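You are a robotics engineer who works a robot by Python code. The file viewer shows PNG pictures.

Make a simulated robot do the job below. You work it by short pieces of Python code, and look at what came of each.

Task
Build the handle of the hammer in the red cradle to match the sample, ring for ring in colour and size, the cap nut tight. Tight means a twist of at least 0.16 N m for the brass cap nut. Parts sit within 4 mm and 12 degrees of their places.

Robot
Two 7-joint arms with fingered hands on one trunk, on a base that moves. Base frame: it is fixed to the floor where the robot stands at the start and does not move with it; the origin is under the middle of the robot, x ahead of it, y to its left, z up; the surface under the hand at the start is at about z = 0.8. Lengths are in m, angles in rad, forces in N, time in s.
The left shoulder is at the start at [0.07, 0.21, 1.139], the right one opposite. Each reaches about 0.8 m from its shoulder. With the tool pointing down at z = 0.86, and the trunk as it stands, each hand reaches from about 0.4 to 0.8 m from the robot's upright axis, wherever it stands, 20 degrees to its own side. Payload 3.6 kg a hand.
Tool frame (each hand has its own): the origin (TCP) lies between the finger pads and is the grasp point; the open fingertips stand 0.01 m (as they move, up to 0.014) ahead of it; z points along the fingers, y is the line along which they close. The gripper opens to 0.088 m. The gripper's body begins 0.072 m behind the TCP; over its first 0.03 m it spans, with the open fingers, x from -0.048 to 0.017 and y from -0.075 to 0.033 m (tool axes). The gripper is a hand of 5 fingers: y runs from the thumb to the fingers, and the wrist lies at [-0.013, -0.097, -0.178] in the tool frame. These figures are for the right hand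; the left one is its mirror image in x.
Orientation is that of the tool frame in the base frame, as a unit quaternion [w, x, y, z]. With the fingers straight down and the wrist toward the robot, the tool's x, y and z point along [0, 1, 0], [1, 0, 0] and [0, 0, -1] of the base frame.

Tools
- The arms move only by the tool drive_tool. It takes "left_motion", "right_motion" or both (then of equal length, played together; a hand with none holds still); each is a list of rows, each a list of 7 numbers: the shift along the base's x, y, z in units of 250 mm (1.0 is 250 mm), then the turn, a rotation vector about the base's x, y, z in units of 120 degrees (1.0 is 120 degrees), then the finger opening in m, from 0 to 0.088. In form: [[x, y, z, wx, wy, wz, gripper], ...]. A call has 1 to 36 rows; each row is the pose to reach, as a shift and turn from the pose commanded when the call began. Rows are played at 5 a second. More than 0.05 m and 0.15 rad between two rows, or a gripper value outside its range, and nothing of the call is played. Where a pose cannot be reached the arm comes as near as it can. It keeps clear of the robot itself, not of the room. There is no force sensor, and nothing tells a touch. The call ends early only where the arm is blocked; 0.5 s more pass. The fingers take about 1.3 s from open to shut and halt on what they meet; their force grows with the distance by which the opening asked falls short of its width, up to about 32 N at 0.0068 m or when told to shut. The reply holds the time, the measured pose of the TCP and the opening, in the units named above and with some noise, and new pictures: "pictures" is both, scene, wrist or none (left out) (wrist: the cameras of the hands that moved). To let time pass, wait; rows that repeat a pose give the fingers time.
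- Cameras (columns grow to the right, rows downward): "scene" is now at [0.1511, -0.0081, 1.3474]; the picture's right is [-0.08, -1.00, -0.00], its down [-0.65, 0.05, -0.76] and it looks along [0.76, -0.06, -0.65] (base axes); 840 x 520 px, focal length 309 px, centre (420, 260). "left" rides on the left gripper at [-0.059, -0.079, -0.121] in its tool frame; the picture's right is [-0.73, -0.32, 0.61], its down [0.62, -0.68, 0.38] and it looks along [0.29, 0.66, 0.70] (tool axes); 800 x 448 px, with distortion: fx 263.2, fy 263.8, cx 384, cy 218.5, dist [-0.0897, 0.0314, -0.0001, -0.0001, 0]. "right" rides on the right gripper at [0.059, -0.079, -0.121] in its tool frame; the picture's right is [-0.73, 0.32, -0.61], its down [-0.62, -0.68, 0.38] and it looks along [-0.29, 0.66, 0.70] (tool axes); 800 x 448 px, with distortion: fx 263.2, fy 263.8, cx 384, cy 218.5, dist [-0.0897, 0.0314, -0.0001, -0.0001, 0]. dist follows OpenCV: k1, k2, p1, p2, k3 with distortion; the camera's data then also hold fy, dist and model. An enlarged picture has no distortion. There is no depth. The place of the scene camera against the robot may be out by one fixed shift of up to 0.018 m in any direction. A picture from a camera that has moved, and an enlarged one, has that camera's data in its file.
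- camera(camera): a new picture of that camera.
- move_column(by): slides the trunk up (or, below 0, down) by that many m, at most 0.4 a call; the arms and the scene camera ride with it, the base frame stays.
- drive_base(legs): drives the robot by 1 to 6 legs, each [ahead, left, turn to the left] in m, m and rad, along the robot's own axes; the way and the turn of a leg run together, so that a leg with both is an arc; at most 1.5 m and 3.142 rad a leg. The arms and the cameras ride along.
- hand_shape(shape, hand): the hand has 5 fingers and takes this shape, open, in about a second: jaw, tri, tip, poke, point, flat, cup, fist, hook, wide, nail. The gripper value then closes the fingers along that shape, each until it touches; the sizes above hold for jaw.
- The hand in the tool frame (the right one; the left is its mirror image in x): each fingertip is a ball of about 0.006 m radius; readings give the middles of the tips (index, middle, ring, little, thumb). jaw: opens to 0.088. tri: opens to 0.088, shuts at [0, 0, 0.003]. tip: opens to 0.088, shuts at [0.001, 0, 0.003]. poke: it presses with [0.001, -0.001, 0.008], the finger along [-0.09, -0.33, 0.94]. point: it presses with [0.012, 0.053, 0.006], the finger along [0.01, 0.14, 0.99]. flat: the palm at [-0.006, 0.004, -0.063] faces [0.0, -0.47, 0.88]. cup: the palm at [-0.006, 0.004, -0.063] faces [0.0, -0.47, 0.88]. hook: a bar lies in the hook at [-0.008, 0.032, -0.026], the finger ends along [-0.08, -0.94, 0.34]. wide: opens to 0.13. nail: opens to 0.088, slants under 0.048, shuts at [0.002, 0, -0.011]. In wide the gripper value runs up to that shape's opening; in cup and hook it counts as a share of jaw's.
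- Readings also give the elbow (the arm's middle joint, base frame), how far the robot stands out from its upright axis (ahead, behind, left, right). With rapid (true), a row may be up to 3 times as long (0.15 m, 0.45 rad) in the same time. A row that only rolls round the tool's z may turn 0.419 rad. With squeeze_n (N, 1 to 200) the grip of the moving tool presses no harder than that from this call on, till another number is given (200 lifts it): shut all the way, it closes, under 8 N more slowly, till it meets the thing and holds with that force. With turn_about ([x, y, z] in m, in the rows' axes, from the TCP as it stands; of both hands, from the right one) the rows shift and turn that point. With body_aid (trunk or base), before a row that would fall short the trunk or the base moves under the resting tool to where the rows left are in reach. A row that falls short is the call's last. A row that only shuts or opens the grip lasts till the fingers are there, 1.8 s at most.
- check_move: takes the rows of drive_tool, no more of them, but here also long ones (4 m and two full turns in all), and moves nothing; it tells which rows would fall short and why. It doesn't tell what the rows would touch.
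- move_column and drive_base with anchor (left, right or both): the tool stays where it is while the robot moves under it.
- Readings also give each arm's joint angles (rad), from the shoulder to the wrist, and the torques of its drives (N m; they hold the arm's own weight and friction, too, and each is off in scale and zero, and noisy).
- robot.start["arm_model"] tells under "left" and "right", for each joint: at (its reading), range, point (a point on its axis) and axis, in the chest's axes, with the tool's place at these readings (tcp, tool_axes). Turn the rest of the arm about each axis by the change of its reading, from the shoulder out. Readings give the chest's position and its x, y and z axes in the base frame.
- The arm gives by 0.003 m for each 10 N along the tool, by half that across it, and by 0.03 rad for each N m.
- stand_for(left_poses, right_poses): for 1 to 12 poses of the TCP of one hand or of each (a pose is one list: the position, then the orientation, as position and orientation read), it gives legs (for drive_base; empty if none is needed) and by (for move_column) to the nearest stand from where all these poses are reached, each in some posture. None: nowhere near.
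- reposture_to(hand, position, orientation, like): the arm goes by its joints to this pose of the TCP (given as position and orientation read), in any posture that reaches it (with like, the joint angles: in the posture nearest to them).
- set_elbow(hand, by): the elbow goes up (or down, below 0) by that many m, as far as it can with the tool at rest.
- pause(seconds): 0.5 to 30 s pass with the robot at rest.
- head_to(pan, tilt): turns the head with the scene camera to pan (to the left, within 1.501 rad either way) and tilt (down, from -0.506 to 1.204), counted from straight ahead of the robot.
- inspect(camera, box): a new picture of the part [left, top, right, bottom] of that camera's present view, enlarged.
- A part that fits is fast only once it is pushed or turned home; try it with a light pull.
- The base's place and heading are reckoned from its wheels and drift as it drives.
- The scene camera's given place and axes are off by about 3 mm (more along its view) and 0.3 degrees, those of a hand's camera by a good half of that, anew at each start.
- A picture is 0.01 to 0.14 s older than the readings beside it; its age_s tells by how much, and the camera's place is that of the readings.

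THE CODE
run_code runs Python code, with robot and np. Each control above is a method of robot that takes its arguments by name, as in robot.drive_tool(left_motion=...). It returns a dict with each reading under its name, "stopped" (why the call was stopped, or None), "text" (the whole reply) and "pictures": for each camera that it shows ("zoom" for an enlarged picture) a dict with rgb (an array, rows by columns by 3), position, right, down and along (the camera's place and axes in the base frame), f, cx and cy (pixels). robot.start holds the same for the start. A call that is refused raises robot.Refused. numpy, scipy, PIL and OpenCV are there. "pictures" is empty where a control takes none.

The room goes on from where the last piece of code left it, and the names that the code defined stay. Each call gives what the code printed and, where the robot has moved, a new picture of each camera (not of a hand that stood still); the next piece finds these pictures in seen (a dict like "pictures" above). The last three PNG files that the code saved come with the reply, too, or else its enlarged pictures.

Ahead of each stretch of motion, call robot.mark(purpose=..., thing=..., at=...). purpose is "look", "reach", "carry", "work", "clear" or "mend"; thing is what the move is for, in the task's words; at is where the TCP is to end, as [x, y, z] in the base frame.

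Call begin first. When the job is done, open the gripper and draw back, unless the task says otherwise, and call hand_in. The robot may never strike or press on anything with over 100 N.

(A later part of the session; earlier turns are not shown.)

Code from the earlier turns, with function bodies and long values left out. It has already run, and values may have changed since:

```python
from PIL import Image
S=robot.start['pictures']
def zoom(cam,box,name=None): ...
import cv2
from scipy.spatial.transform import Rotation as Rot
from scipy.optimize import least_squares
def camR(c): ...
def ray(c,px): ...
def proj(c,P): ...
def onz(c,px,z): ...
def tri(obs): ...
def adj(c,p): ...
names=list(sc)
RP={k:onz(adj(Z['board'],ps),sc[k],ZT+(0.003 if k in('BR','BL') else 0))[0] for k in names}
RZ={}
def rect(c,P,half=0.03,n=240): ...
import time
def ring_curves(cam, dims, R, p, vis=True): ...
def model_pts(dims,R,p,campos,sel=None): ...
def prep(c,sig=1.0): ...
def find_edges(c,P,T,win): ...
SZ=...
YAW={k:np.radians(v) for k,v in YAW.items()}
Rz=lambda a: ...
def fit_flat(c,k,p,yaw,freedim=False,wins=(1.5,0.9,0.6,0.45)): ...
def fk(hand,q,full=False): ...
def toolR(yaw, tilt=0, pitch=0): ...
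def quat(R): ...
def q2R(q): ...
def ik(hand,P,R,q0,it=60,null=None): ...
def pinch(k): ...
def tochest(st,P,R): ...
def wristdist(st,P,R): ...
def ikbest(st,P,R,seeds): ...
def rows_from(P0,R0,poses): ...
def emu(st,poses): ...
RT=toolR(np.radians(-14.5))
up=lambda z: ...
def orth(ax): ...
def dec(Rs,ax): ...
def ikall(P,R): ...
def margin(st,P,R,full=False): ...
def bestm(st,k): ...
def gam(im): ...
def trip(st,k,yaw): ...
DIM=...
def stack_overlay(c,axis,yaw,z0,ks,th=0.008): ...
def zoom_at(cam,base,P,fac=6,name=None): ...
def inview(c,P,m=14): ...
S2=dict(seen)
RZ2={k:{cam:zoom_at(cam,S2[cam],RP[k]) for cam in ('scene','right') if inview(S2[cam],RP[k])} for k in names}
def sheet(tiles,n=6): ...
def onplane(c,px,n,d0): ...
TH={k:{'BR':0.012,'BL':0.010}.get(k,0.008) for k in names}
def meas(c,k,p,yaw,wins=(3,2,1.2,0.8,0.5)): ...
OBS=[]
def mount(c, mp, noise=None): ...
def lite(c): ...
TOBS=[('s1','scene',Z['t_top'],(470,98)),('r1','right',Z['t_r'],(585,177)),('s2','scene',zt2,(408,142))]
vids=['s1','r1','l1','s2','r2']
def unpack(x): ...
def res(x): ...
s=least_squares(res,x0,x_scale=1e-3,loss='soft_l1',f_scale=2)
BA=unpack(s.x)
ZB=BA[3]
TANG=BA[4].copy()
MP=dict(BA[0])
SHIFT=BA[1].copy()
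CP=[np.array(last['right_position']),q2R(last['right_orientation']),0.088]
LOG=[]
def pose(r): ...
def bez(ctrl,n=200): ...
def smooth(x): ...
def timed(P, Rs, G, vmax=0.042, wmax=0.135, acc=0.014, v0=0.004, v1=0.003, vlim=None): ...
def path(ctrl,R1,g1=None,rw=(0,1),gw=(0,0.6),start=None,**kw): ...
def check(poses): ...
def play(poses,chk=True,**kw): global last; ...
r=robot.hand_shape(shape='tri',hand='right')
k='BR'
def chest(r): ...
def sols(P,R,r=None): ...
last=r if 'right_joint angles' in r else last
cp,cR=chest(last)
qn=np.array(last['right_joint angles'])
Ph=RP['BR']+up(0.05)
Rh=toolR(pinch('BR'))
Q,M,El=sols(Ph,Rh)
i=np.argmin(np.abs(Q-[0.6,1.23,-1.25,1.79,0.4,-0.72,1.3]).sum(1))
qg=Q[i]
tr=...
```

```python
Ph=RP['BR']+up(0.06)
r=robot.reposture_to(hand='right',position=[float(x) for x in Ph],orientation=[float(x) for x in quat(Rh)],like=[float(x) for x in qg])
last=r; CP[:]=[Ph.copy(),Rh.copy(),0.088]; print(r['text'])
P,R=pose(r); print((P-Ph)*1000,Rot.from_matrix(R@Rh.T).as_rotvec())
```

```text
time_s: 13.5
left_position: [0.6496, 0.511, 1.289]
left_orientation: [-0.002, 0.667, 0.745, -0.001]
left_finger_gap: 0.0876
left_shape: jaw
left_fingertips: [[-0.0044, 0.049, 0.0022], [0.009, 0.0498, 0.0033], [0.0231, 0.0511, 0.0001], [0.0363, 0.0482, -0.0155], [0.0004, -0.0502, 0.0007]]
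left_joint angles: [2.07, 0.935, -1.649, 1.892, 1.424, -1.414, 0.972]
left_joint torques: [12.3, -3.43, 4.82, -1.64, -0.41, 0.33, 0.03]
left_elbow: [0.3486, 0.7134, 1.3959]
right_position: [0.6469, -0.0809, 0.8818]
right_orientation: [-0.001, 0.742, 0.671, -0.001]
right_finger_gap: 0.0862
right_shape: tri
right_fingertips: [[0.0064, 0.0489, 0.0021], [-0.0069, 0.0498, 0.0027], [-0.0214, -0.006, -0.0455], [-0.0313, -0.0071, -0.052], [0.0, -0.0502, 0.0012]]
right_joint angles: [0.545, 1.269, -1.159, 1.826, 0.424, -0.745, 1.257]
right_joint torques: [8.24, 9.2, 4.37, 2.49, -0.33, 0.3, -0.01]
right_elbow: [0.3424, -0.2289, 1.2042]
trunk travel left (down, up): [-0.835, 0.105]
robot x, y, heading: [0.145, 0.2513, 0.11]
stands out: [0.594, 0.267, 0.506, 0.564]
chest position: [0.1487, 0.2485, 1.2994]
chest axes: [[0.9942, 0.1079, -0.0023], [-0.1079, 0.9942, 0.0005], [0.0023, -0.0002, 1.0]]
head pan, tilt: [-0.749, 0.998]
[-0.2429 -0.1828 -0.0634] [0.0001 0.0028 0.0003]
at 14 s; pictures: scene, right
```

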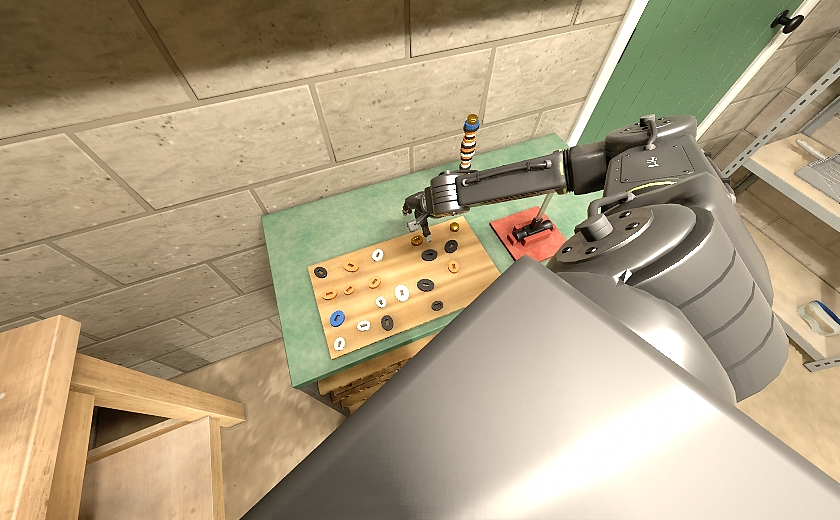

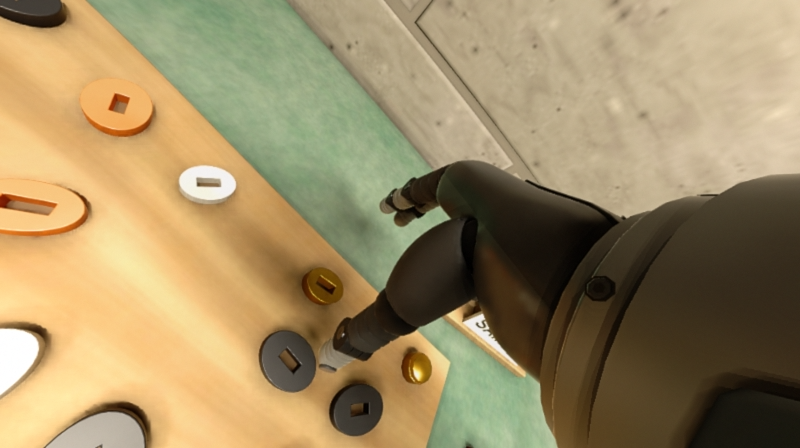

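```python
def gradimg(c):
    if '_gx' not in c:
        g=prep(c); c['_gx']=cv2.Sobel(g,cv2.CV_32F,1,0,ksize=3)/8; c['_gy']=cv2.Sobel(g,cv2.CV_32F,0,1,ksize=3)/8
    return c['_gx'],c['_gy']
def coarse(c,P,T,rad,step=1.0,cap=8):
    gx,gy=gradimg(c); u=proj(c,P); t=proj(c,P+T*1e-4)-u; t/=np.linalg.norm(t,axis=1)[:,None]; n=np.c_[-t[:,1],t[:,0]]
    s=np.arange(-rad,rad+0.1,step); D=np.array(np.meshgrid(s,s)).reshape(2,-1).T
    q=np.floor(u[None]+D[:,None]).astype(int); H,W=gx.shape[:2]; q[...,0]=q[...,0].clip(0,W-1); q[...,1]=q[...,1].clip(0,H-1)
    a=gx[q[...,1],q[...,0]]*n[None,:,0,None]+gy[q[...,1],q[...,0]]*n[None,:,1,None]
    sc_=np.minimum(np.linalg.norm(a,axis=2),cap).mean(1); return D[sc_.argmax()],sc_.max()
def meas(c,k,p,yaw,rad=4):
    ppm=c['f']/((p-c['position'])@c['along'])/1000
    P,T,sel,kind=model_pts(DIM[SZ[k]],Rz(yaw),p,c['position'])
    D,_=coarse(c,P,T,rad*ppm,max(1,ppm/5)); p=onz(c,proj(c,p)[0]+D,p[2])[0]
    p2,y2,d,e=fit_flat(c,k,p,yaw,False,(0.8,0.5,0.4))
    return proj(c,p2)[0],y2,e,p2
def draw(c,P,im=None,col=(0,255,0),r=1):
    im=np.ascontiguousarray(c['rgb']).copy() if im is None else im
    for u in proj(c,P)-0.5:
        if np.abs(u).max()<5000: cv2.circle(im,(int(u[0]*16),int(u[1]*16)),int(16*r),col,-1,cv2.LINE_AA,4)
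    return im
VIEWS={}
def look_rings(vid,ks,base=None,fac=4):
    base=base or seen['right']; out={}
    for k in ks:
        if not inview(base,RP[k],35): continue
        c=zoom_at('right',base,RP[k],fac); cm=mount(c,MP['right'])
        u,y,e,p2=meas(cm,k,RP[k],YAW[k]); out[k]=(c,u,y,e,p2)
        print(vid,k,'d(mm)',np.round((p2-RP[k])[:2]*1000,2),'dyaw',round(np.degrees(y-YAW[k]),1),'e',round(e,3))
    VIEWS[vid]=out; return out
o=look_rings('r3',['BR','K2','K3','W1','O1','O4'])
c,u,y,e,p2=o['BR']; cm=mount(c,MP['right'])
Image.fromarray(draw(cm,model_pts(DIM['BR'],Rz(y),p2,cm['position'])[0])).save('a.png')
P,R=pose(last); tips=np.array(last['right_fingertips'])@R.T+P
def ballpts(c,p,r=0.006):
    d=p-c['position']; d/=np.linalg.norm(d); a=np.cross(d,[0,0,1]);a/=np.linalg.norm(a);b=np.cross(d,a); t=np.linspace(0,2*np.pi,40)
    return p+r*(np.outer(np.cos(t),a)+np.outer(np.sin(t),b))
for i,fn in((0,'b.png'),(4,'c.png')):
    c=zoom_at('right',seen['right'],tips[i],6); cm=mount(c,MP['right'])
    Image.fromarray(draw(cm,np.vstack([ballpts(cm,tips[j]) for j in (0,1,4)]))).save(fn)
```

```text
r3 BR d(mm) [0.  2.1] dyaw -0.1 e 0.033
r3 K2 d(mm) [0.54 2.14] dyaw -1.4 e 0.062
r3 K3 d(mm) [0.45 2.34] dyaw 0.9 e 0.075
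r3 W1 d(mm) [-0.12  1.38] dyaw 0.4 e 0.048
r3 O1 d(mm) [-0.18  0.92] dyaw 0.1 e 0.056
at 14 s; pictures: a.png, b.png, c.png
```

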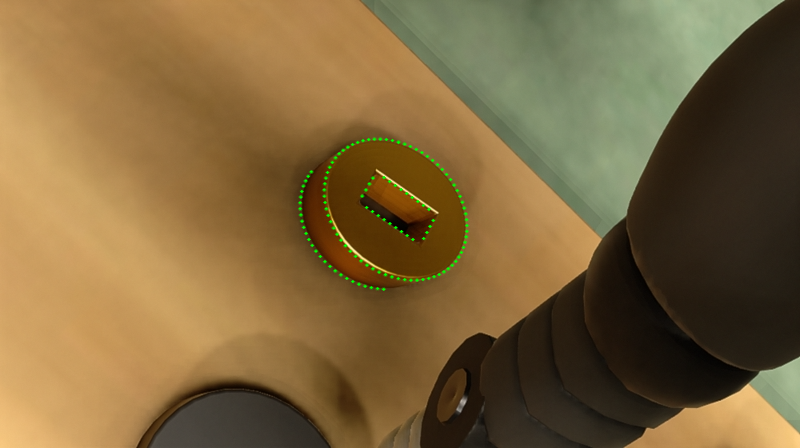

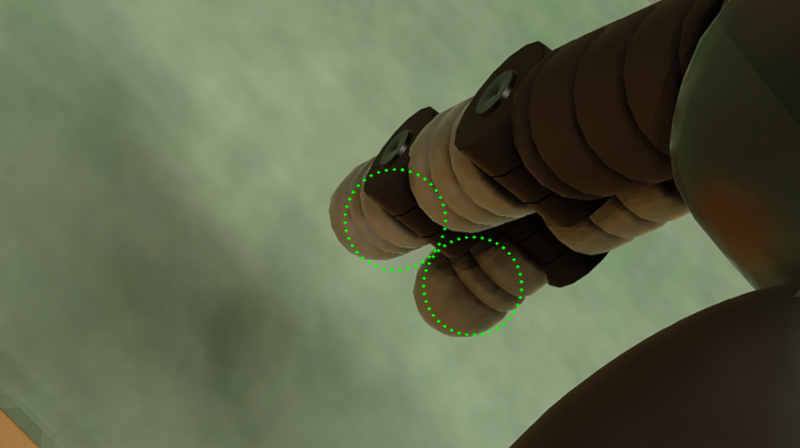

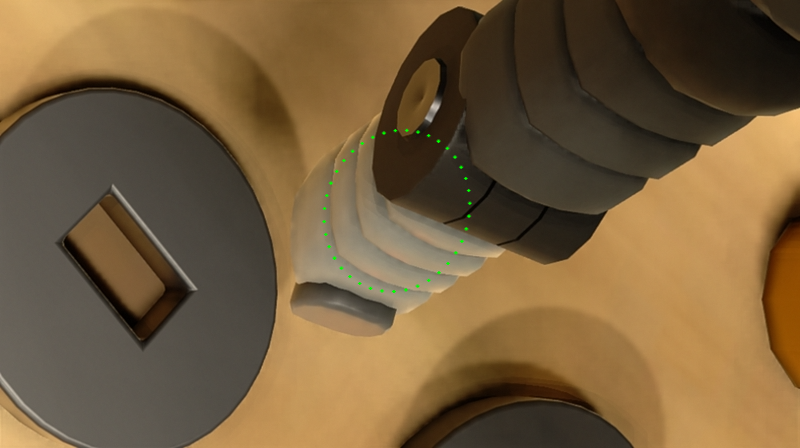

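```python
def camfix(vid,kind,c,B):
    mp,shift,drift,zb,T,xy,nz=B; n=nz[vids.index(vid)].copy() if vid in vids and vids.index(vid)<len(nz) else np.zeros(6)
    if kind=='scene': n[:3]+=Rz(0.11 if vid!='s1' else 0)@shift
    return mount(c,mp[kind],n)
def wfr(vid,P,drift): return Rz(drift[2])@(P-[0.6,0,0])+[0.6+drift[0],drift[1],0] if vid in('s1','r1','l1') else P
OBS=[]
for k in names:
    for vid,cam,c in [('s1','scene',RZ[k].get('scene')),('r1','right',RZ[k].get('right')),('l1','left',RZ[k].get('left')),('s2','scene',RZ2[k].get('scene')),('r2','right',RZ2[k].get('right'))]:
        if c is None: continue
        u,y,e,p2=meas(camfix(vid,cam,c,BA),k,wfr(vid,RP[k],BA[2]),YAW[k],1.5)
        if e<0.1: OBS.append((vid,cam,lite(c),k,u,y))
for k,(c,u,y,e,p2) in VIEWS['r3'].items(): OBS.append(('r3','right',lite(c),k,u,y))
print(len(OBS)); vids=['s1','r1','l1','s2','r2','r3']
def res(x):
    B=unpack(x); mp,shift,drift,zb,T,xy,nz=B; out=[]; cache={}
    def cam(vid,kind,c):
        if vid not in cache: cache[vid]=camfix(vid,kind,lite(c),B)
        return {**c,**{a:cache[vid][a] for a in('position','right','down','along')}}
    for vid,kind,c,k,u,y in OBS:
        P=np.r_[xy[names.index(k)],zb+TH[k]]; d=np.linalg.norm(P-c['position'])
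        out+=list((proj(cam(vid,kind,c),wfr(vid,P,drift))[0]-u)/(c['f']*0.00015/d))
    for vid,kind,c,u in TOBS: out+=list((proj(cam(vid,kind,c),wfr(vid,T,drift))[0]-u)/(c['f']*0.0002/np.linalg.norm(T-c['position'])))
    out+=list(mp['scene']/[.002,.002,.004,.004,.004,.004])
    for h in('right','left'): out+=list(mp[h]/([.0015]*3+[.0025]*3))
    out+=list(shift/0.009)+list(drift/[.01,.01,.01])+list((nz/([.0003]*3+[.001]*3)).ravel())
    return np.array(out)
def runBA():
    global BA,sx,ZB,TANG,MP,SHIFT
    x0=np.r_[sx,np.zeros(64+6*len(vids)-len(sx))]
    s=least_squares(res,x0,x_scale=1e-3,loss='soft_l1',f_scale=2); sx=s.x
    sd=np.sqrt(np.diag(np.linalg.inv(s.jac.T@s.jac))); print('cost',s.cost,len(s.fun))
    BA=unpack(s.x); D=unpack(sd)
    print('right mount',BA[0]['right'],D[0]['right']); print('scene',BA[0]['scene'],BA[1],'drift',BA[2]); print('ZB',BA[3],D[3],'T',BA[4],D[4]); print(BA[6]*1000)
    ZB=BA[3]; TANG=BA[4].copy(); MP=dict(BA[0]); SHIFT=BA[1].copy()
    for i,k in enumerate(names):
        RP[k]=np.r_[BA[5][i],ZB+TH[k]]
        YAW[k]=float(np.median([o[5] for o in OBS if o[3]==k]))
sx=s.x.copy(); runBA(); print(RP['BR'],np.degrees(YAW['BR']))
```

```text
76
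cost 21.633357306004484 218
right mount [ 0.0017  0.0001  0.0005 -0.0007 -0.0011 -0.0016] [0.0013 0.0011 0.0011 0.0013 0.0012 0.0014]
scene [0.0007 0.0003 0.002  0.0021 0.0021 0.0018] [-0.0051  0.0012 -0.0066] drift [-0.0007 -0.0027 -0.0027]
ZB 0.8086494955563552 0.0012415909369702825 T [ 0.4841 -0.3383  1.0355] [0.0014 0.0015 0.0013]
[[ 0.0109 -0.0273  0.0654 -0.0865 -0.4024  0.1278]
 [-0.0315 -0.0134 -0.0793 -1.2515  0.8416 -0.1919]
 [ 0.0211  0.0431 -0.0103 -0.3118 -0.3711  0.1146]
 [-0.0194  0.0266 -0.0724  0.1371  0.238  -0.3022]
 [ 0.0458  0.2011  0.0049  1.9489 -0.2623  0.587 ]
 [-0.0276 -0.2357  0.0962 -0.389  -0.0771 -0.2075]]
[ 0.6487 -0.0803  0.8206] 84.141753502985
at 14 s; pictures: none, as the robot has not moved
```

```python
k='BR'; Pg=np.r_[RP[k][:2],ZB+0.015]
tr=path([Pg+up(0.03),Pg],toolR(pinch(k)),0.037,gw=(0,0.55),vmax=0.012)
r=play(tr,pictures='wrist'); print(r['right_fingertips'],r['right_joint torques'])
o=look_rings('r4',['BR','K2','K3','W1'],base=r['pictures']['right'])
c,u,y,e,p2=o['BR']; cm=mount(c,MP['right'])
P,R=pose(last); tips=np.array(last['right_fingertips'])@R.T+P
Image.fromarray(draw(cm,np.vstack([model_pts(DIM['BR'],Rz(y),p2,cm['position'])[0]]+[ballpts(cm,tips[j]) for j in (0,1,4)]))).save('a.png')
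```

```text
t=15.3 rows=6 P=[ 0.6482 -0.0801  0.823 ] errP=[-0.5271  0.1755 -0.6495] errR=[0.003  0.0027 0.0018] gap=0.0328 stop=None
[[0.0067, 0.0216, 0.0028], [-0.0072, 0.022, 0.0029], [-0.0213, -0.0053, -0.0471], [-0.0313, -0.0071, -0.052], [0.0005, -0.0216, 0.002]] [8.8, 8.24, 4.03, 1.99, -0.37, 0.28, -0.04]
r4 BR d(mm) [ 1.27 -2.76] dyaw -1.8 e 0.04
r4 K2 d(mm) [-0.12 -2.05] dyaw -0.0 e 0.057
r4 W1 d(mm) [ 0.1 -1.7] dyaw 0.4 e 0.062
at 15 s; pictures: scene, right, a.png
```

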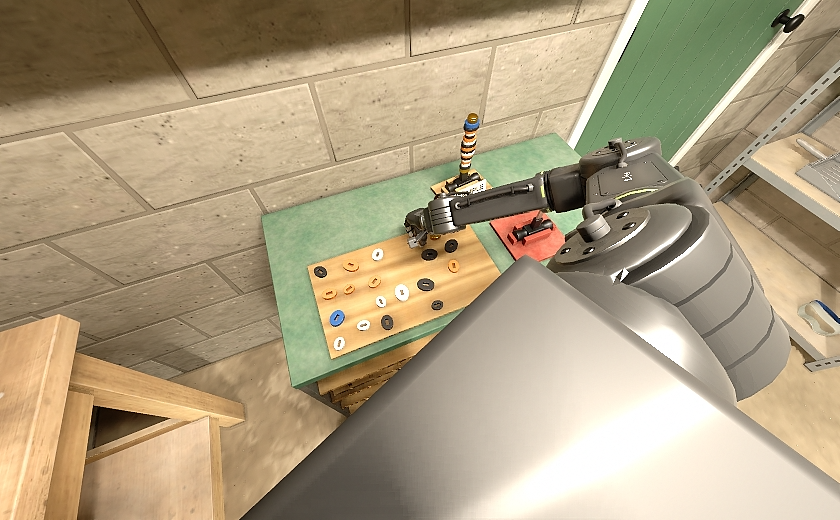

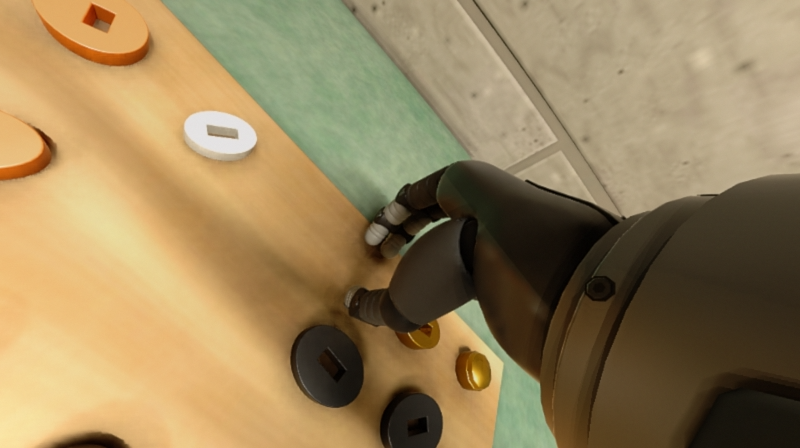

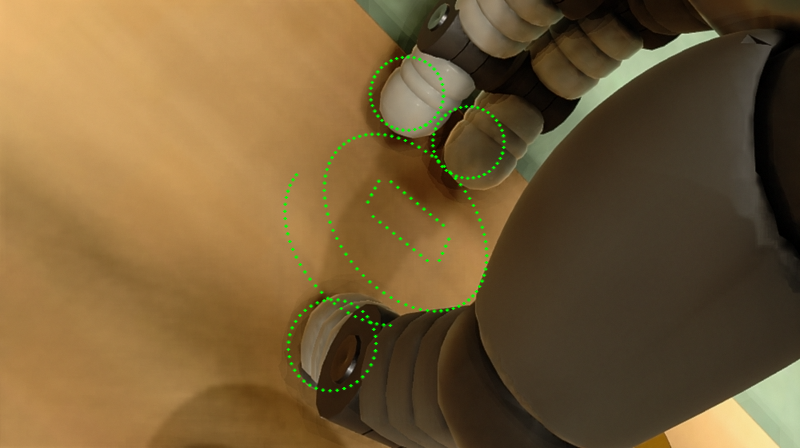

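```python
print(last['text'])
print([ (np.round(p,4).tolist(),round(g,4)) for p,_,g in tr])
print(last['pictures']['right']['age_s'],last['pictures']['right']['position'],seen['right']['position'],seen['right']['age_s'])
Image.fromarray(last['pictures']['right']['rgb']).save('a.png')
zb_=zoom('right',[370,290,520,410],'b')
zs_=zoom('scene',[390,195,480,265],'c')
```

```text
time_s: 15.3
left_position: [0.6496, 0.511, 1.289]
left_orientation: [-0.002, 0.667, 0.745, -0.001]
left_finger_gap: 0.0876
left_shape: jaw
left_fingertips: [[-0.0044, 0.049, 0.0022], [0.009, 0.0498, 0.0033], [0.0231, 0.0511, 0.0001], [0.0363, 0.0482, -0.0155], [0.0004, -0.0502, 0.0007]]
left_joint angles: [2.073, 0.934, -1.648, 1.888, 1.429, -1.417, 0.969]
left_joint torques: [12.08, -3.01, 4.76, -1.79, -0.4, 0.35, -0.01]
left_elbow: [0.3477, 0.7117, 1.3936]
right_position: [0.6482, -0.0801, 0.823]
right_orientation: [-0.002, 0.742, 0.671, 0.0]
right_finger_gap: 0.0328
right_shape: tri
right_fingertips: [[0.0067, 0.0216, 0.0028], [-0.0072, 0.022, 0.0029], [-0.0213, -0.0053, -0.0471], [-0.0313, -0.0071, -0.052], [0.0005, -0.0216, 0.002]]
right_joint angles: [0.515, 1.155, -1.218, 1.656, 0.304, -0.654, 1.33]
right_joint torques: [8.8, 8.24, 4.03, 1.99, -0.37, 0.28, -0.04]
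right_elbow: [0.3494, -0.213, 1.1735]
right joints allow a turn about the tool's z of: [2.618, -0.524]
trunk travel left (down, up): [-0.835, 0.105]
robot x, y, heading: [0.145, 0.2513, 0.11]
stands out: [0.593, 0.267, 0.506, 0.549]
chest position: [0.1484, 0.2471, 1.2977]
chest axes: [[0.9942, 0.108, -0.0023], [-0.108, 0.9942, 0.0004], [0.0023, -0.0002, 1.0]]
head pan, tilt: [-0.749, 0.998]
[([0.6476, -0.0806, 0.8736], 0.0791), ([0.648, -0.0805, 0.863], 0.0549), ([0.6484, -0.0804, 0.8525], 0.0377), ([0.6486, -0.0803, 0.8419], 0.037), ([0.6487, -0.0803, 0.8313], 0.037), ([0.6487, -0.0803, 0.8236], 0.037)]
0.037 [ 0.5742 -0.0151  0.9456] [ 0.5742 -0.0151  0.9456] 0.037
at 15 s; pictures: a.png, b.png, c.png
```

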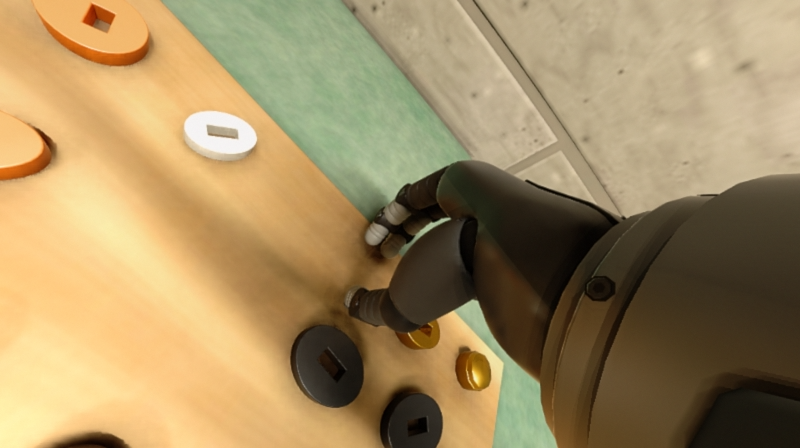

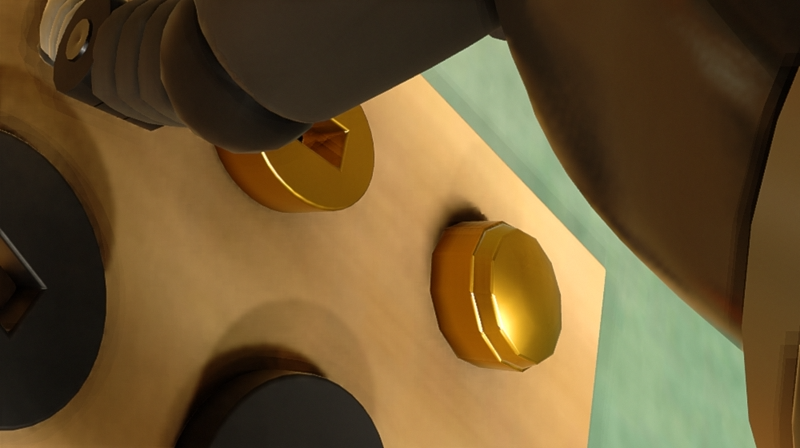

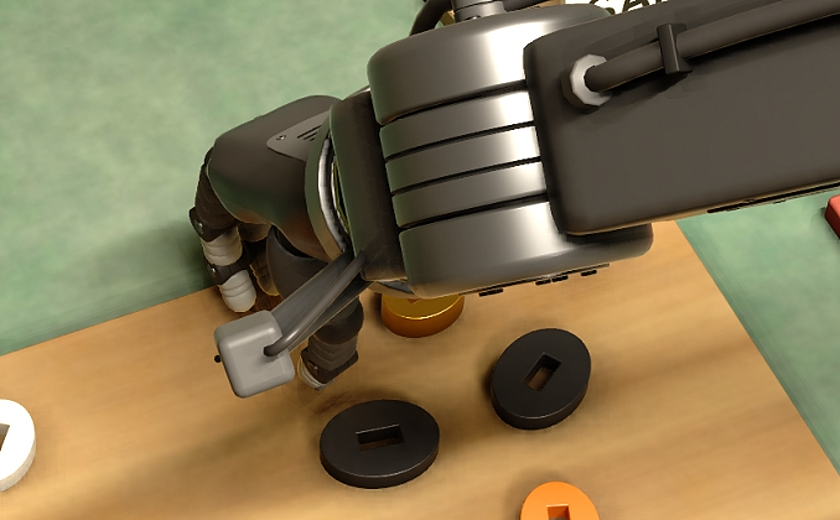

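```python
def shift_between(a,b,box):
    x0,y0,x1,y1=box; A=cv2.cvtColor(a[y0:y1,x0:x1],cv2.COLOR_RGB2GRAY).astype(np.float32);B=cv2.cvtColor(b[y0:y1,x0:x1],cv2.COLOR_RGB2GRAY).astype(np.float32)
    W=np.eye(2,3,dtype=np.float32)
    cc,W=cv2.findTransformECC(A,B,W,cv2.MOTION_TRANSLATION,(3,100,1e-6)); return np.round(W[:,2],2),round(cc,3)
now=robot.camera(camera='scene')['pictures']['scene']; nl=robot.camera(camera='left')['pictures']['left']
for nm,box in dict(boardL=(305,255,395,360),tablecorner=(250,195,300,240),sample=(455,108,490,135),cradle=(495,215,545,255),wall=(150,70,330,180),bench=(20,300,110,400)).items(): print(nm,shift_between(S2['scene']['rgb'],now['rgb'],box))
for nm,box in dict(board=(670,160,800,300),corner=(540,100,620,180),bowl=(310,320,380,400)).items(): print('L',nm,shift_between(S2['left']['rgb'],nl['rgb'],box))
print(S2['scene']['position'],now['position'],S2['scene']['along'],now['along'])
for k in ['K1','W4','W3','K6','K2','K3','O5']:
    c=zoom_at('scene',now,RP[k]); cm=camfix('s2','scene',c,BA); u,y,e,p2=meas(cm,k,RP[k],YAW[k]); print(k,np.round((p2-RP[k])*1000,2),round(e,3))
cm=mount(zb_,MP['right']); print('BR now',onz(cm,[(318,135)],ZB+0.012), 'cap',onz(cm,[(526,298)],ZB+0.016))
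```

```text
boardL (array([-0.15, -0.18], dtype=float32), 0.951)
tablecorner (array([-0.48, -0.5 ], dtype=float32), 0.725)
sample (array([-0.02, -0.42], dtype=float32), 0.92)
cradle (array([0.15, 0.17], dtype=float32), 0.921)
wall (array([-0.33, -0.46], dtype=float32), 0.866)
bench (array([-0.57, -0.12], dtype=float32), 0.999)
L board (array([-0.32, -0.01], dtype=float32), 0.979)
L corner (array([-0.4 , -0.11], dtype=float32), 0.973)
L bowl (array([-0.03, -0.  ], dtype=float32), 1.0)
[0.2623 0.2063 1.4809] [0.2624 0.2061 1.4798] [ 0.432  -0.3238 -0.8418] [ 0.4319 -0.3236 -0.8418]
K1 [0.09 0.15 0.  ] 0.018
W4 [0.05 0.09 0.  ] 0.021
W3 [-0.06  0.11  0.  ] 0.024
K6 [-0.01  0.12  0.  ] 0.006
K2 [-0.03  0.18  0.  ] 0.2
K3 [0.02 0.1  0.  ] 0.182
O5 [-0.01  0.02  0.  ] 0.035
BR now [[ 0.6322 -0.1326  0.8206]] cap [[ 0.6227 -0.1884  0.8246]]
at 15 s; pictures: 281_zoom.png, 282_zoom.png, 283_zoom.png
```

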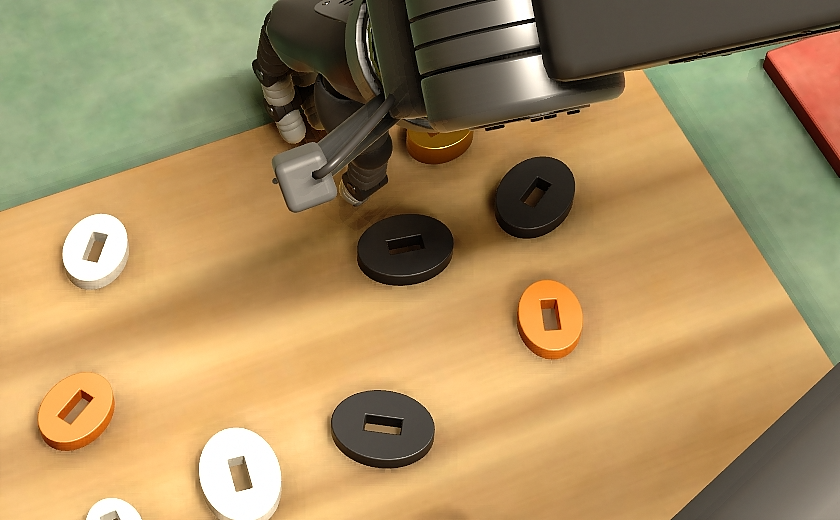

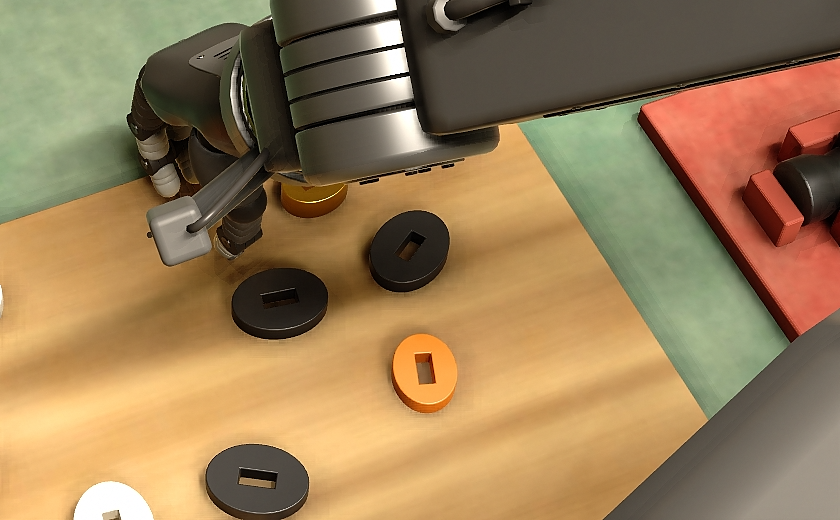

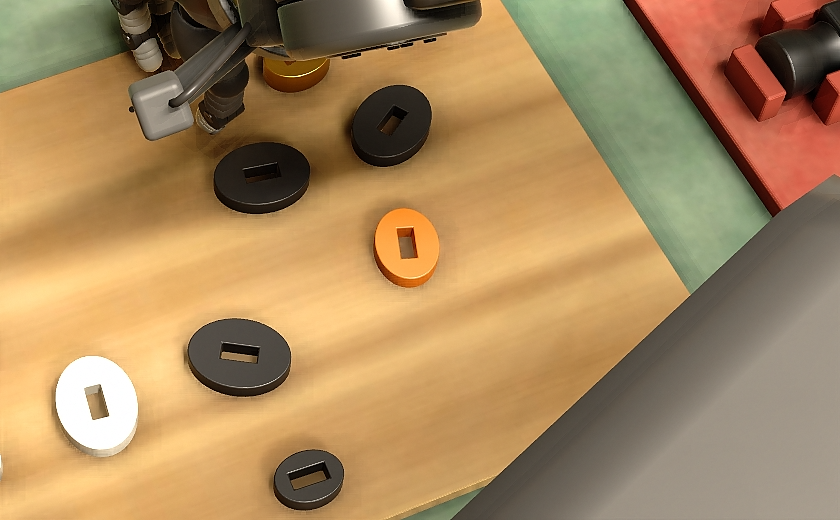

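```python
base=robot.camera(camera='right')['pictures']['right']
V4={}
tiles=[]
for k in ['K2','K3','W1','O1']:
    c=zoom_at('right',base,RP[k],3); cm=mount(c,MP['right'])
    u,y,e,p2=meas(cm,k,RP[k],YAW[k]); V4[k]=(c,u,y,e,p2); print(k,np.round((p2-RP[k])*1000,2),round(np.degrees(y-YAW[k]),1),round(e,3))
    tiles.append(draw(cm,model_pts(DIM[SZ[k]],Rz(y),p2,cm['position'])[0]))
Image.fromarray(sheet(tiles,2)).save('a.png')
def pnp(V,sig=(0.005,0.02)):
    def r(x): return np.r_[np.concatenate([(proj(adj(mount(lite(c),MP['right']),x),RP[k])[0]-u)/(c['f']*0.00015/np.linalg.norm(RP[k]-c['position'])) for k,(c,u,y,e,p2) in V.items()]),x[:3]/sig[0],x[3:]/sig[1]]
    s=least_squares(r,np.zeros(6),x_scale=1e-3); return s.x,np.sqrt(np.diag(np.linalg.inv(s.jac.T@s.jac))),s.cost
print(pnp(V4)); print(pnp(VIEWS['r3']))
c=zoom_at('scene',now,np.array([0.648,-0.08,0.82]),12); cm=camfix('s2','scene',c,BA)
P,R=pose(last); tips=np.array(last['right_fingertips'])@R.T+P
Image.fromarray(draw(cm,np.vstack([ballpts(cm,tips[j]) for j in (0,1,4)]))).save('b.png')
```

```text
K2 [-0.15 -2.05  0.  ] 0.1 0.041
K3 [-0.18 -2.51  0.  ] -0.4 0.057
W1 [ 0.06 -1.71  0.  ] 0.6 0.074
O1 [ 0.04 -1.65  0.  ] 0.2 0.079
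(array([ 0.0002,  0.0015, -0.0004,  0.0021, -0.0002,  0.0004]), array([0.0014, 0.0005, 0.0007, 0.0041, 0.0103, 0.0007]), np.float64(0.16365850541763438))
(array([-0.0005, -0.0002, -0.0001, -0.0008, -0.0025, -0.0001]), array([0.0014, 0.0006, 0.0005, 0.0031, 0.0073, 0.0006]), np.float64(0.28808338639987346))
at 15 s; pictures: a.png, b.png
```

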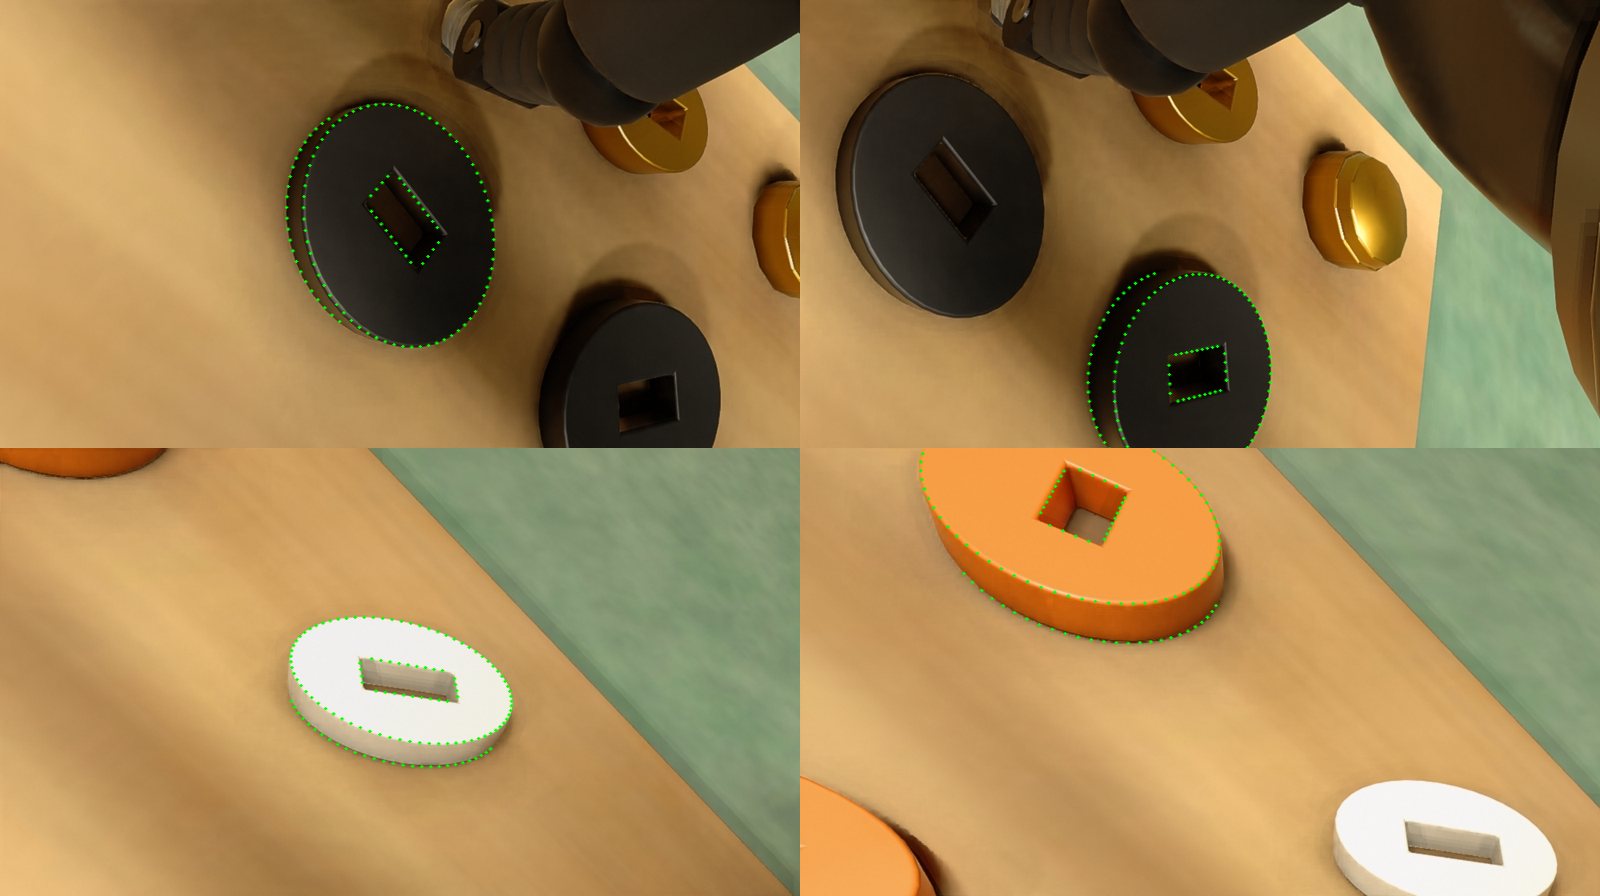

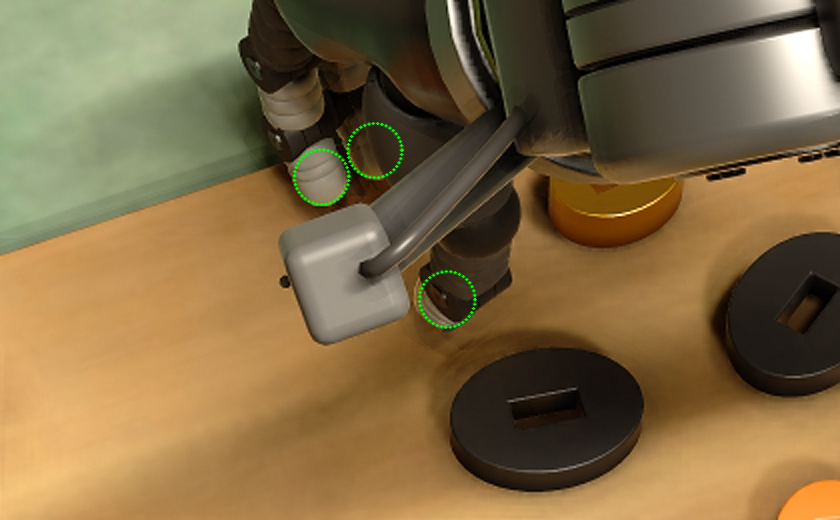

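```python
def relcam(c,P,R):
    return R.T@(c['position']-P),Rot.from_matrix(camR(c)@R)
nomM=np.array([[-0.73,0.32,-0.61],[-0.62,-0.68,0.38],[-0.29,0.66,0.70]])
ref=None
for nm,c,P,R in [('r1',S['right'],*pose(robot.start)),('r2',S2['right'],np.array([0.6544,-0.0047,1.2741]),q2R([-0.001,0.668,0.744,-0.001])),('r3',VIEWS['r3']['BR'][0],np.array([0.6469,-0.0809,0.8818]),q2R([-0.001,0.742,0.671,-0.001])),('r4',base,*pose(last))]:
    p,Rr=relcam(c,P,R); ref=Rr if ref is None else ref; print(nm,p*1000,(Rr*ref.inv()).as_rotvec()*1000)
print(last['right_orientation'],last['right_position'])
for i in range(3):
    time.sleep(0.3); c=robot.camera(camera='right')['pictures']['right']; print(c['position'],c['along'],c['age_s'])
```

```text
r1 [  59.0449  -78.4    -121.8335] [0. 0. 0.]
r2 [  57.3834  -79.8445 -121.1662] [-0.4562  1.3139 -1.5778]
r3 [  59.407   -79.9009 -121.4833] [-0.0088  0.2204 -2.9805]
r4 [  57.5829  -80.506  -122.2078] [-0.2685 -3.5695 -0.9387]
[-0.002, 0.742, 0.671, 0.0] [0.6482, -0.0801, 0.823]
[ 0.5742 -0.0151  0.9456] [ 0.6236 -0.3554 -0.6963] 0.037
[ 0.5742 -0.0151  0.9456] [ 0.6236 -0.3554 -0.6963] 0.037
[ 0.5742 -0.0151  0.9456] [ 0.6236 -0.3554 -0.6963] 0.037
at 15 s; pictures: none, as the robot has not moved
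```

```python
POSES={'r1':pose(robot.start),'r2':(np.array([0.6544,-0.0047,1.2741]),q2R([-0.001,0.668,0.744,-0.001])),'r3':(np.array([0.6469,-0.0809,0.8818]),q2R([-0.001,0.742,0.671,-0.001])),'r4':pose(last)}
M0=Rot.concatenate([relcam(c,*POSES[v])[1] for v,c in (('r1',S['right']),('r2',S2['right']),('r3',VIEWS['r3']['BR'][0]),('r4',base))]).mean().as_matrix()
C0=np.array([0.059,-0.079,-0.121])
def tied(c,P,R):
    c2=dict(c); c2['position']=P+R@C0; c2['right'],c2['down'],c2['along']=M0@R.T; return c2
for k,(c,u,y,e,p2) in V4.items(): OBS.append(('r4','right',lite(c),k,u,y))
OBS=[(v,kind,tied(c,*POSES[v]) if kind=='right' else c,k,u,y) for v,kind,c,k,u,y in OBS]
TOBS=[(v,kind,tied(lite(c),*POSES[v]) if kind=='right' else lite(c),u) for v,kind,c,u in TOBS]
vids.append('r4')
def res(x):
    B=unpack(x); mp,shift,drift,zb,T,xy,nz=B; out=[]; cache={}
    def cam(vid,kind,c):
        if vid not in cache: cache[vid]=camfix(vid,kind,lite(c),B)
        return {**c,**{a:cache[vid][a] for a in('position','right','down','along')}}
    for vid,kind,c,k,u,y in OBS:
        P=np.r_[xy[names.index(k)],zb+TH[k]]; d=np.linalg.norm(P-c['position'])
        out+=list((proj(cam(vid,kind,c),wfr(vid,P,drift))[0]-u)/(c['f']*0.00015/d))
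    for vid,kind,c,u in TOBS: out+=list((proj(cam(vid,kind,c),wfr(vid,T,drift))[0]-u)/(c['f']*0.0002/np.linalg.norm(T-c['position'])))
    out+=list(mp['scene']/[.002,.002,.004,.004,.004,.004])
    for h in('right','left'): out+=list(mp[h]/([.0015]*3+[.003]*3))
    out+=list(shift/0.009)+list(drift/[.01,.01,.01])
    for v,n in zip(vids,nz): out+=list(n/([.0003]*3+[.0015]*3 if v[0]=='r' else [.0008]*3+[.002]*3))
    return np.array(out)
runBA(); print('BR was',RP['BR'])
def hcam(c,r=None):
    return mount(tied(c,*pose(r or last)),MP['right'])
P,R=pose(last); tips=np.array(last['right_fingertips'])@R.T+P
print('BR old in tool',R.T@(RP['BR']-P))
c=zoom_at('right',base,P,5); cm=hcam(c)
Image.fromarray(draw(cm,np.vstack([model_pts(DIM['BR'],Rz(YAW['BR']),RP['BR'],cm['position'])[0]]+[ballpts(cm,tips[j]) for j in (0,1,4)]))).save('a.png')
zb_=zoom('right',[385,305,455,360]); cm=hcam(zb_)
Image.fromarray(rect(cm,np.array([0.633,-0.128,ZB+0.012]),0.03,600)).save('b.png')
```

```text
cost 21.54812030702023 232
right mount [ 0.0017  0.0007 -0.0001 -0.0009 -0.0016 -0.0015] [0.0013 0.0012 0.0011 0.0015 0.0014 0.0016]
scene [-0.0001  0.0002  0.0007  0.0021  0.0023  0.0018] [-0.0055  0.0005 -0.0078] drift [-0.0017 -0.0025 -0.0036]
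ZB 0.8078831851043107 0.0012520358318478338 T [ 0.4841 -0.3388  1.0351] [0.0015 0.0015 0.0013]
[[-0.0847 -0.027   0.19    0.0358 -0.3429 -0.444 ]
 [ 0.0219 -0.0417  0.1304 -2.0009  1.0709  0.078 ]
 [-0.0601  0.3463 -0.1269 -0.9143 -0.8453  0.0134]
 [ 0.0395  0.0356 -0.2481 -0.2335 -0.0383 -0.2389]
 [ 0.0458 -0.082  -0.0663  0.8301 -0.2338  1.3725]
 [ 0.0957  0.0686 -0.1293  0.7721 -0.5435 -0.8138]
 [-0.1529  0.0062  0.0963  0.0842  0.2791 -0.2805]]
BR was [ 0.649  -0.0807  0.8199]
BR old in tool [-0.0005  0.0009  0.0031]
at 15 s; pictures: a.png, b.png
```

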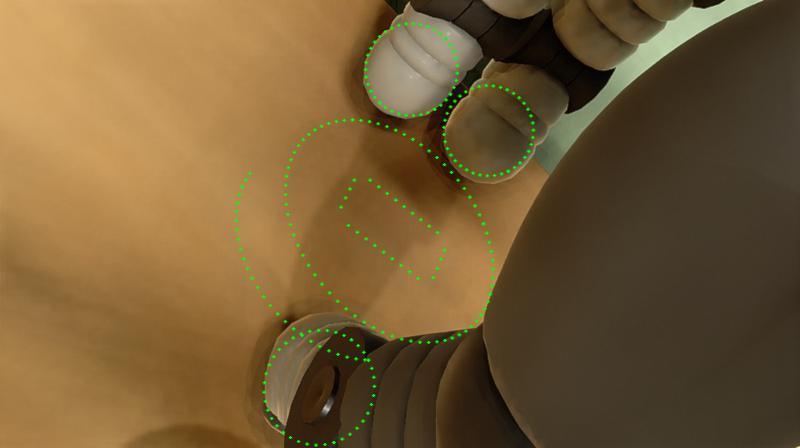

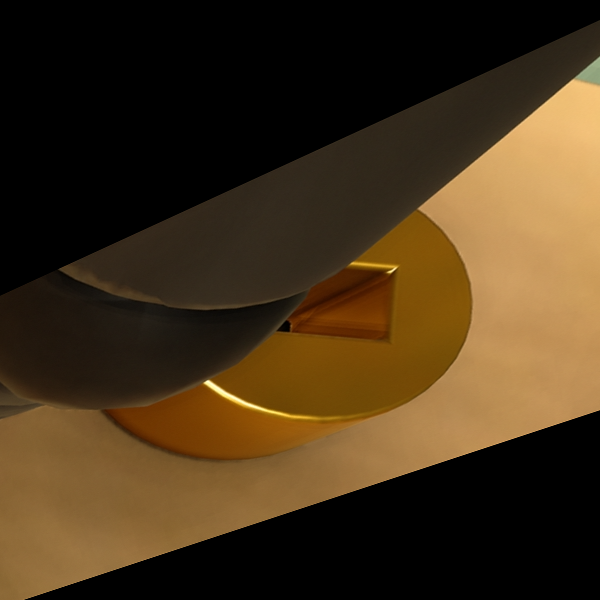

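```python
def fit_flat2(c,k,p,yaw,mask=None,wins=(1.2,0.8,0.5,0.4)):
    dims=np.array(DIM[SZ[k]]); x=np.r_[p[:2],yaw]; z=p[2]; ppm=c['f']/((p-c['position'])@c['along'])/1000
    for w in wins:
        P,T,sel,kind=model_pts(dims,Rz(x[2]),np.r_[x[:2],z],c['position'])
        e,n,st=find_edges(c,P,T,max(2,w*ppm)); wt=np.sqrt(np.clip(st/25,0,1))*np.where(kind==3,0.4,1)
        if mask is not None: wt=wt*mask(proj(c,P),P)
        f=lambda y:((proj(c,model_pts(dims,Rz(y[2]),np.r_[y[:2],z],c['position'],sel)[0])-e)*n).sum(1)*wt/ppm
        x=least_squares(f,x,loss='soft_l1',f_scale=0.15,x_scale=[1e-3,1e-3,0.05]).x
    return np.r_[x[:2],z],x[2]
cm=hcam(zb_)
p2,y=fit_flat2(cm,'BR',np.array([0.633,-0.1295,ZB+0.012]),np.radians(86),mask=lambda u,P:(u[:,1]>235)|((u[:,0]>420)&(u[:,1]>150)))
print(p2,np.degrees(y))
Image.fromarray(draw(cm,model_pts(DIM['BR'],Rz(y),p2,cm['position'])[0])).save('a.png')
c=zoom_at('scene',now,p2,12); cs_=camfix('s2','scene',c,BA)
Image.fromarray(draw(cs_,model_pts(DIM['BR'],Rz(y),p2,cs_['position'])[0])).save('b.png')
BR2=(p2,y)
```

```text
[ 0.6334 -0.1295  0.8199] 80.32899522983425
at 15 s; pictures: a.png, b.png
```

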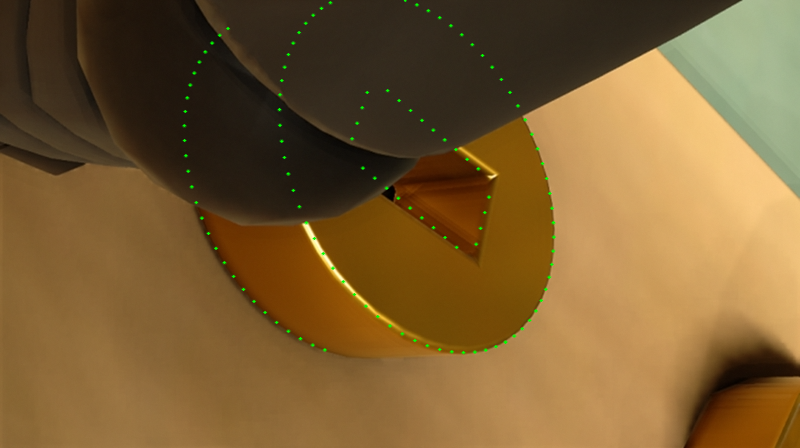

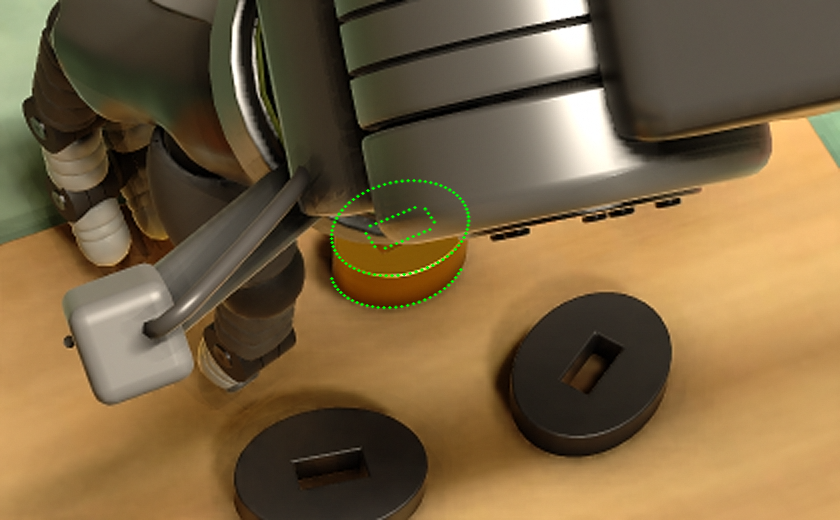

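```python
RP['BR'],YAW['BR']=BR2[0].copy(),np.radians(82.5)
OBS=[o if o[3]!='BR' else None for o in OBS]; OBS=[o for o in OBS if o]
def gq(poses):
    g0=CP[2]; g1=poses[-1][2]; out=[]; cur=g0
    for P,R,g in poses:
        if abs(g-g1)<0.0035 and abs(g-g0)>1e-6: cur=g1
        elif abs(g-cur)>=0.0035: cur=g
        out.append((P,R,cur))
    return out
k='BR'; robot.mark(purpose='mend',thing='brass ferrule ring, at its new place on the board',at=[float(x) for x in RP[k]])
Ph=np.r_[RP[k][:2],ZB+0.028]
tr=gq(path([CP[0]+up(0.028),Ph+up(0.012),Ph],toolR(pinch(k)),0.041,gw=(0,0.3),vmax=0.016))
r=play(tr,pictures='wrist'); print(r['right_fingertips'])
def look1(k,fac=5,fn='a.png',rad=3):
    P,R=pose(last); tips=np.array(last['right_fingertips'])@R.T+P
    base=hcam(robot.camera(camera='right')['pictures']['right'])
    c=hcam(zoom_at('right',base,RP[k],fac)); p=RP[k]
    ppm=c['f']/((p-c['position'])@c['along'])/1000
    Pm,T,sel,kind=model_pts(DIM[SZ[k]],Rz(YAW[k]),p,c['position'])
    D,sc_=coarse(c,Pm,T,rad*ppm,max(1,ppm/5)); p=onz(c,proj(c,p)[0]+D,p[2])[0]
    p2,y=fit_flat2(c,k,p,YAW[k],wins=(0.8,0.5,0.4))
    print(k,'seen-map (mm)',np.round((p2-RP[k])[:2]*1000,2),'dyaw',round(np.degrees(y-YAW[k]),1),'score',round(float(sc_),1),'in tool',np.round(R.T@(p2-P)*1000,1))
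    if fn: Image.fromarray(draw(c,np.vstack([model_pts(DIM[SZ[k]],Rz(y),p2,c['position'])[0]]+[ballpts(c,tips[j]) for j in (0,1,4)]))).save(fn)
    return p2,y,c
p2,y,c=look1('BR')
```

```text
t=16.9 rows=5 P=[ 0.6338 -0.1303  0.8382] errP=[ 0.3696 -0.8073  2.3168] errR=[-0.0013  0.0015 -0.0007] gap=0.0401 stop=None
[[0.0073, 0.0253, 0.0044], [-0.0068, 0.0258, 0.003], [-0.0211, -0.0062, -0.0465], [-0.029, -0.0071, -0.0509], [0.0001, -0.0268, 0.0021]]
BR seen-map (mm) [ 0.33 -0.64] dyaw 2.3 score 7.4 in tool [ 0.2 -0.  18.3]
at 17 s; pictures: scene, right, a.png
```

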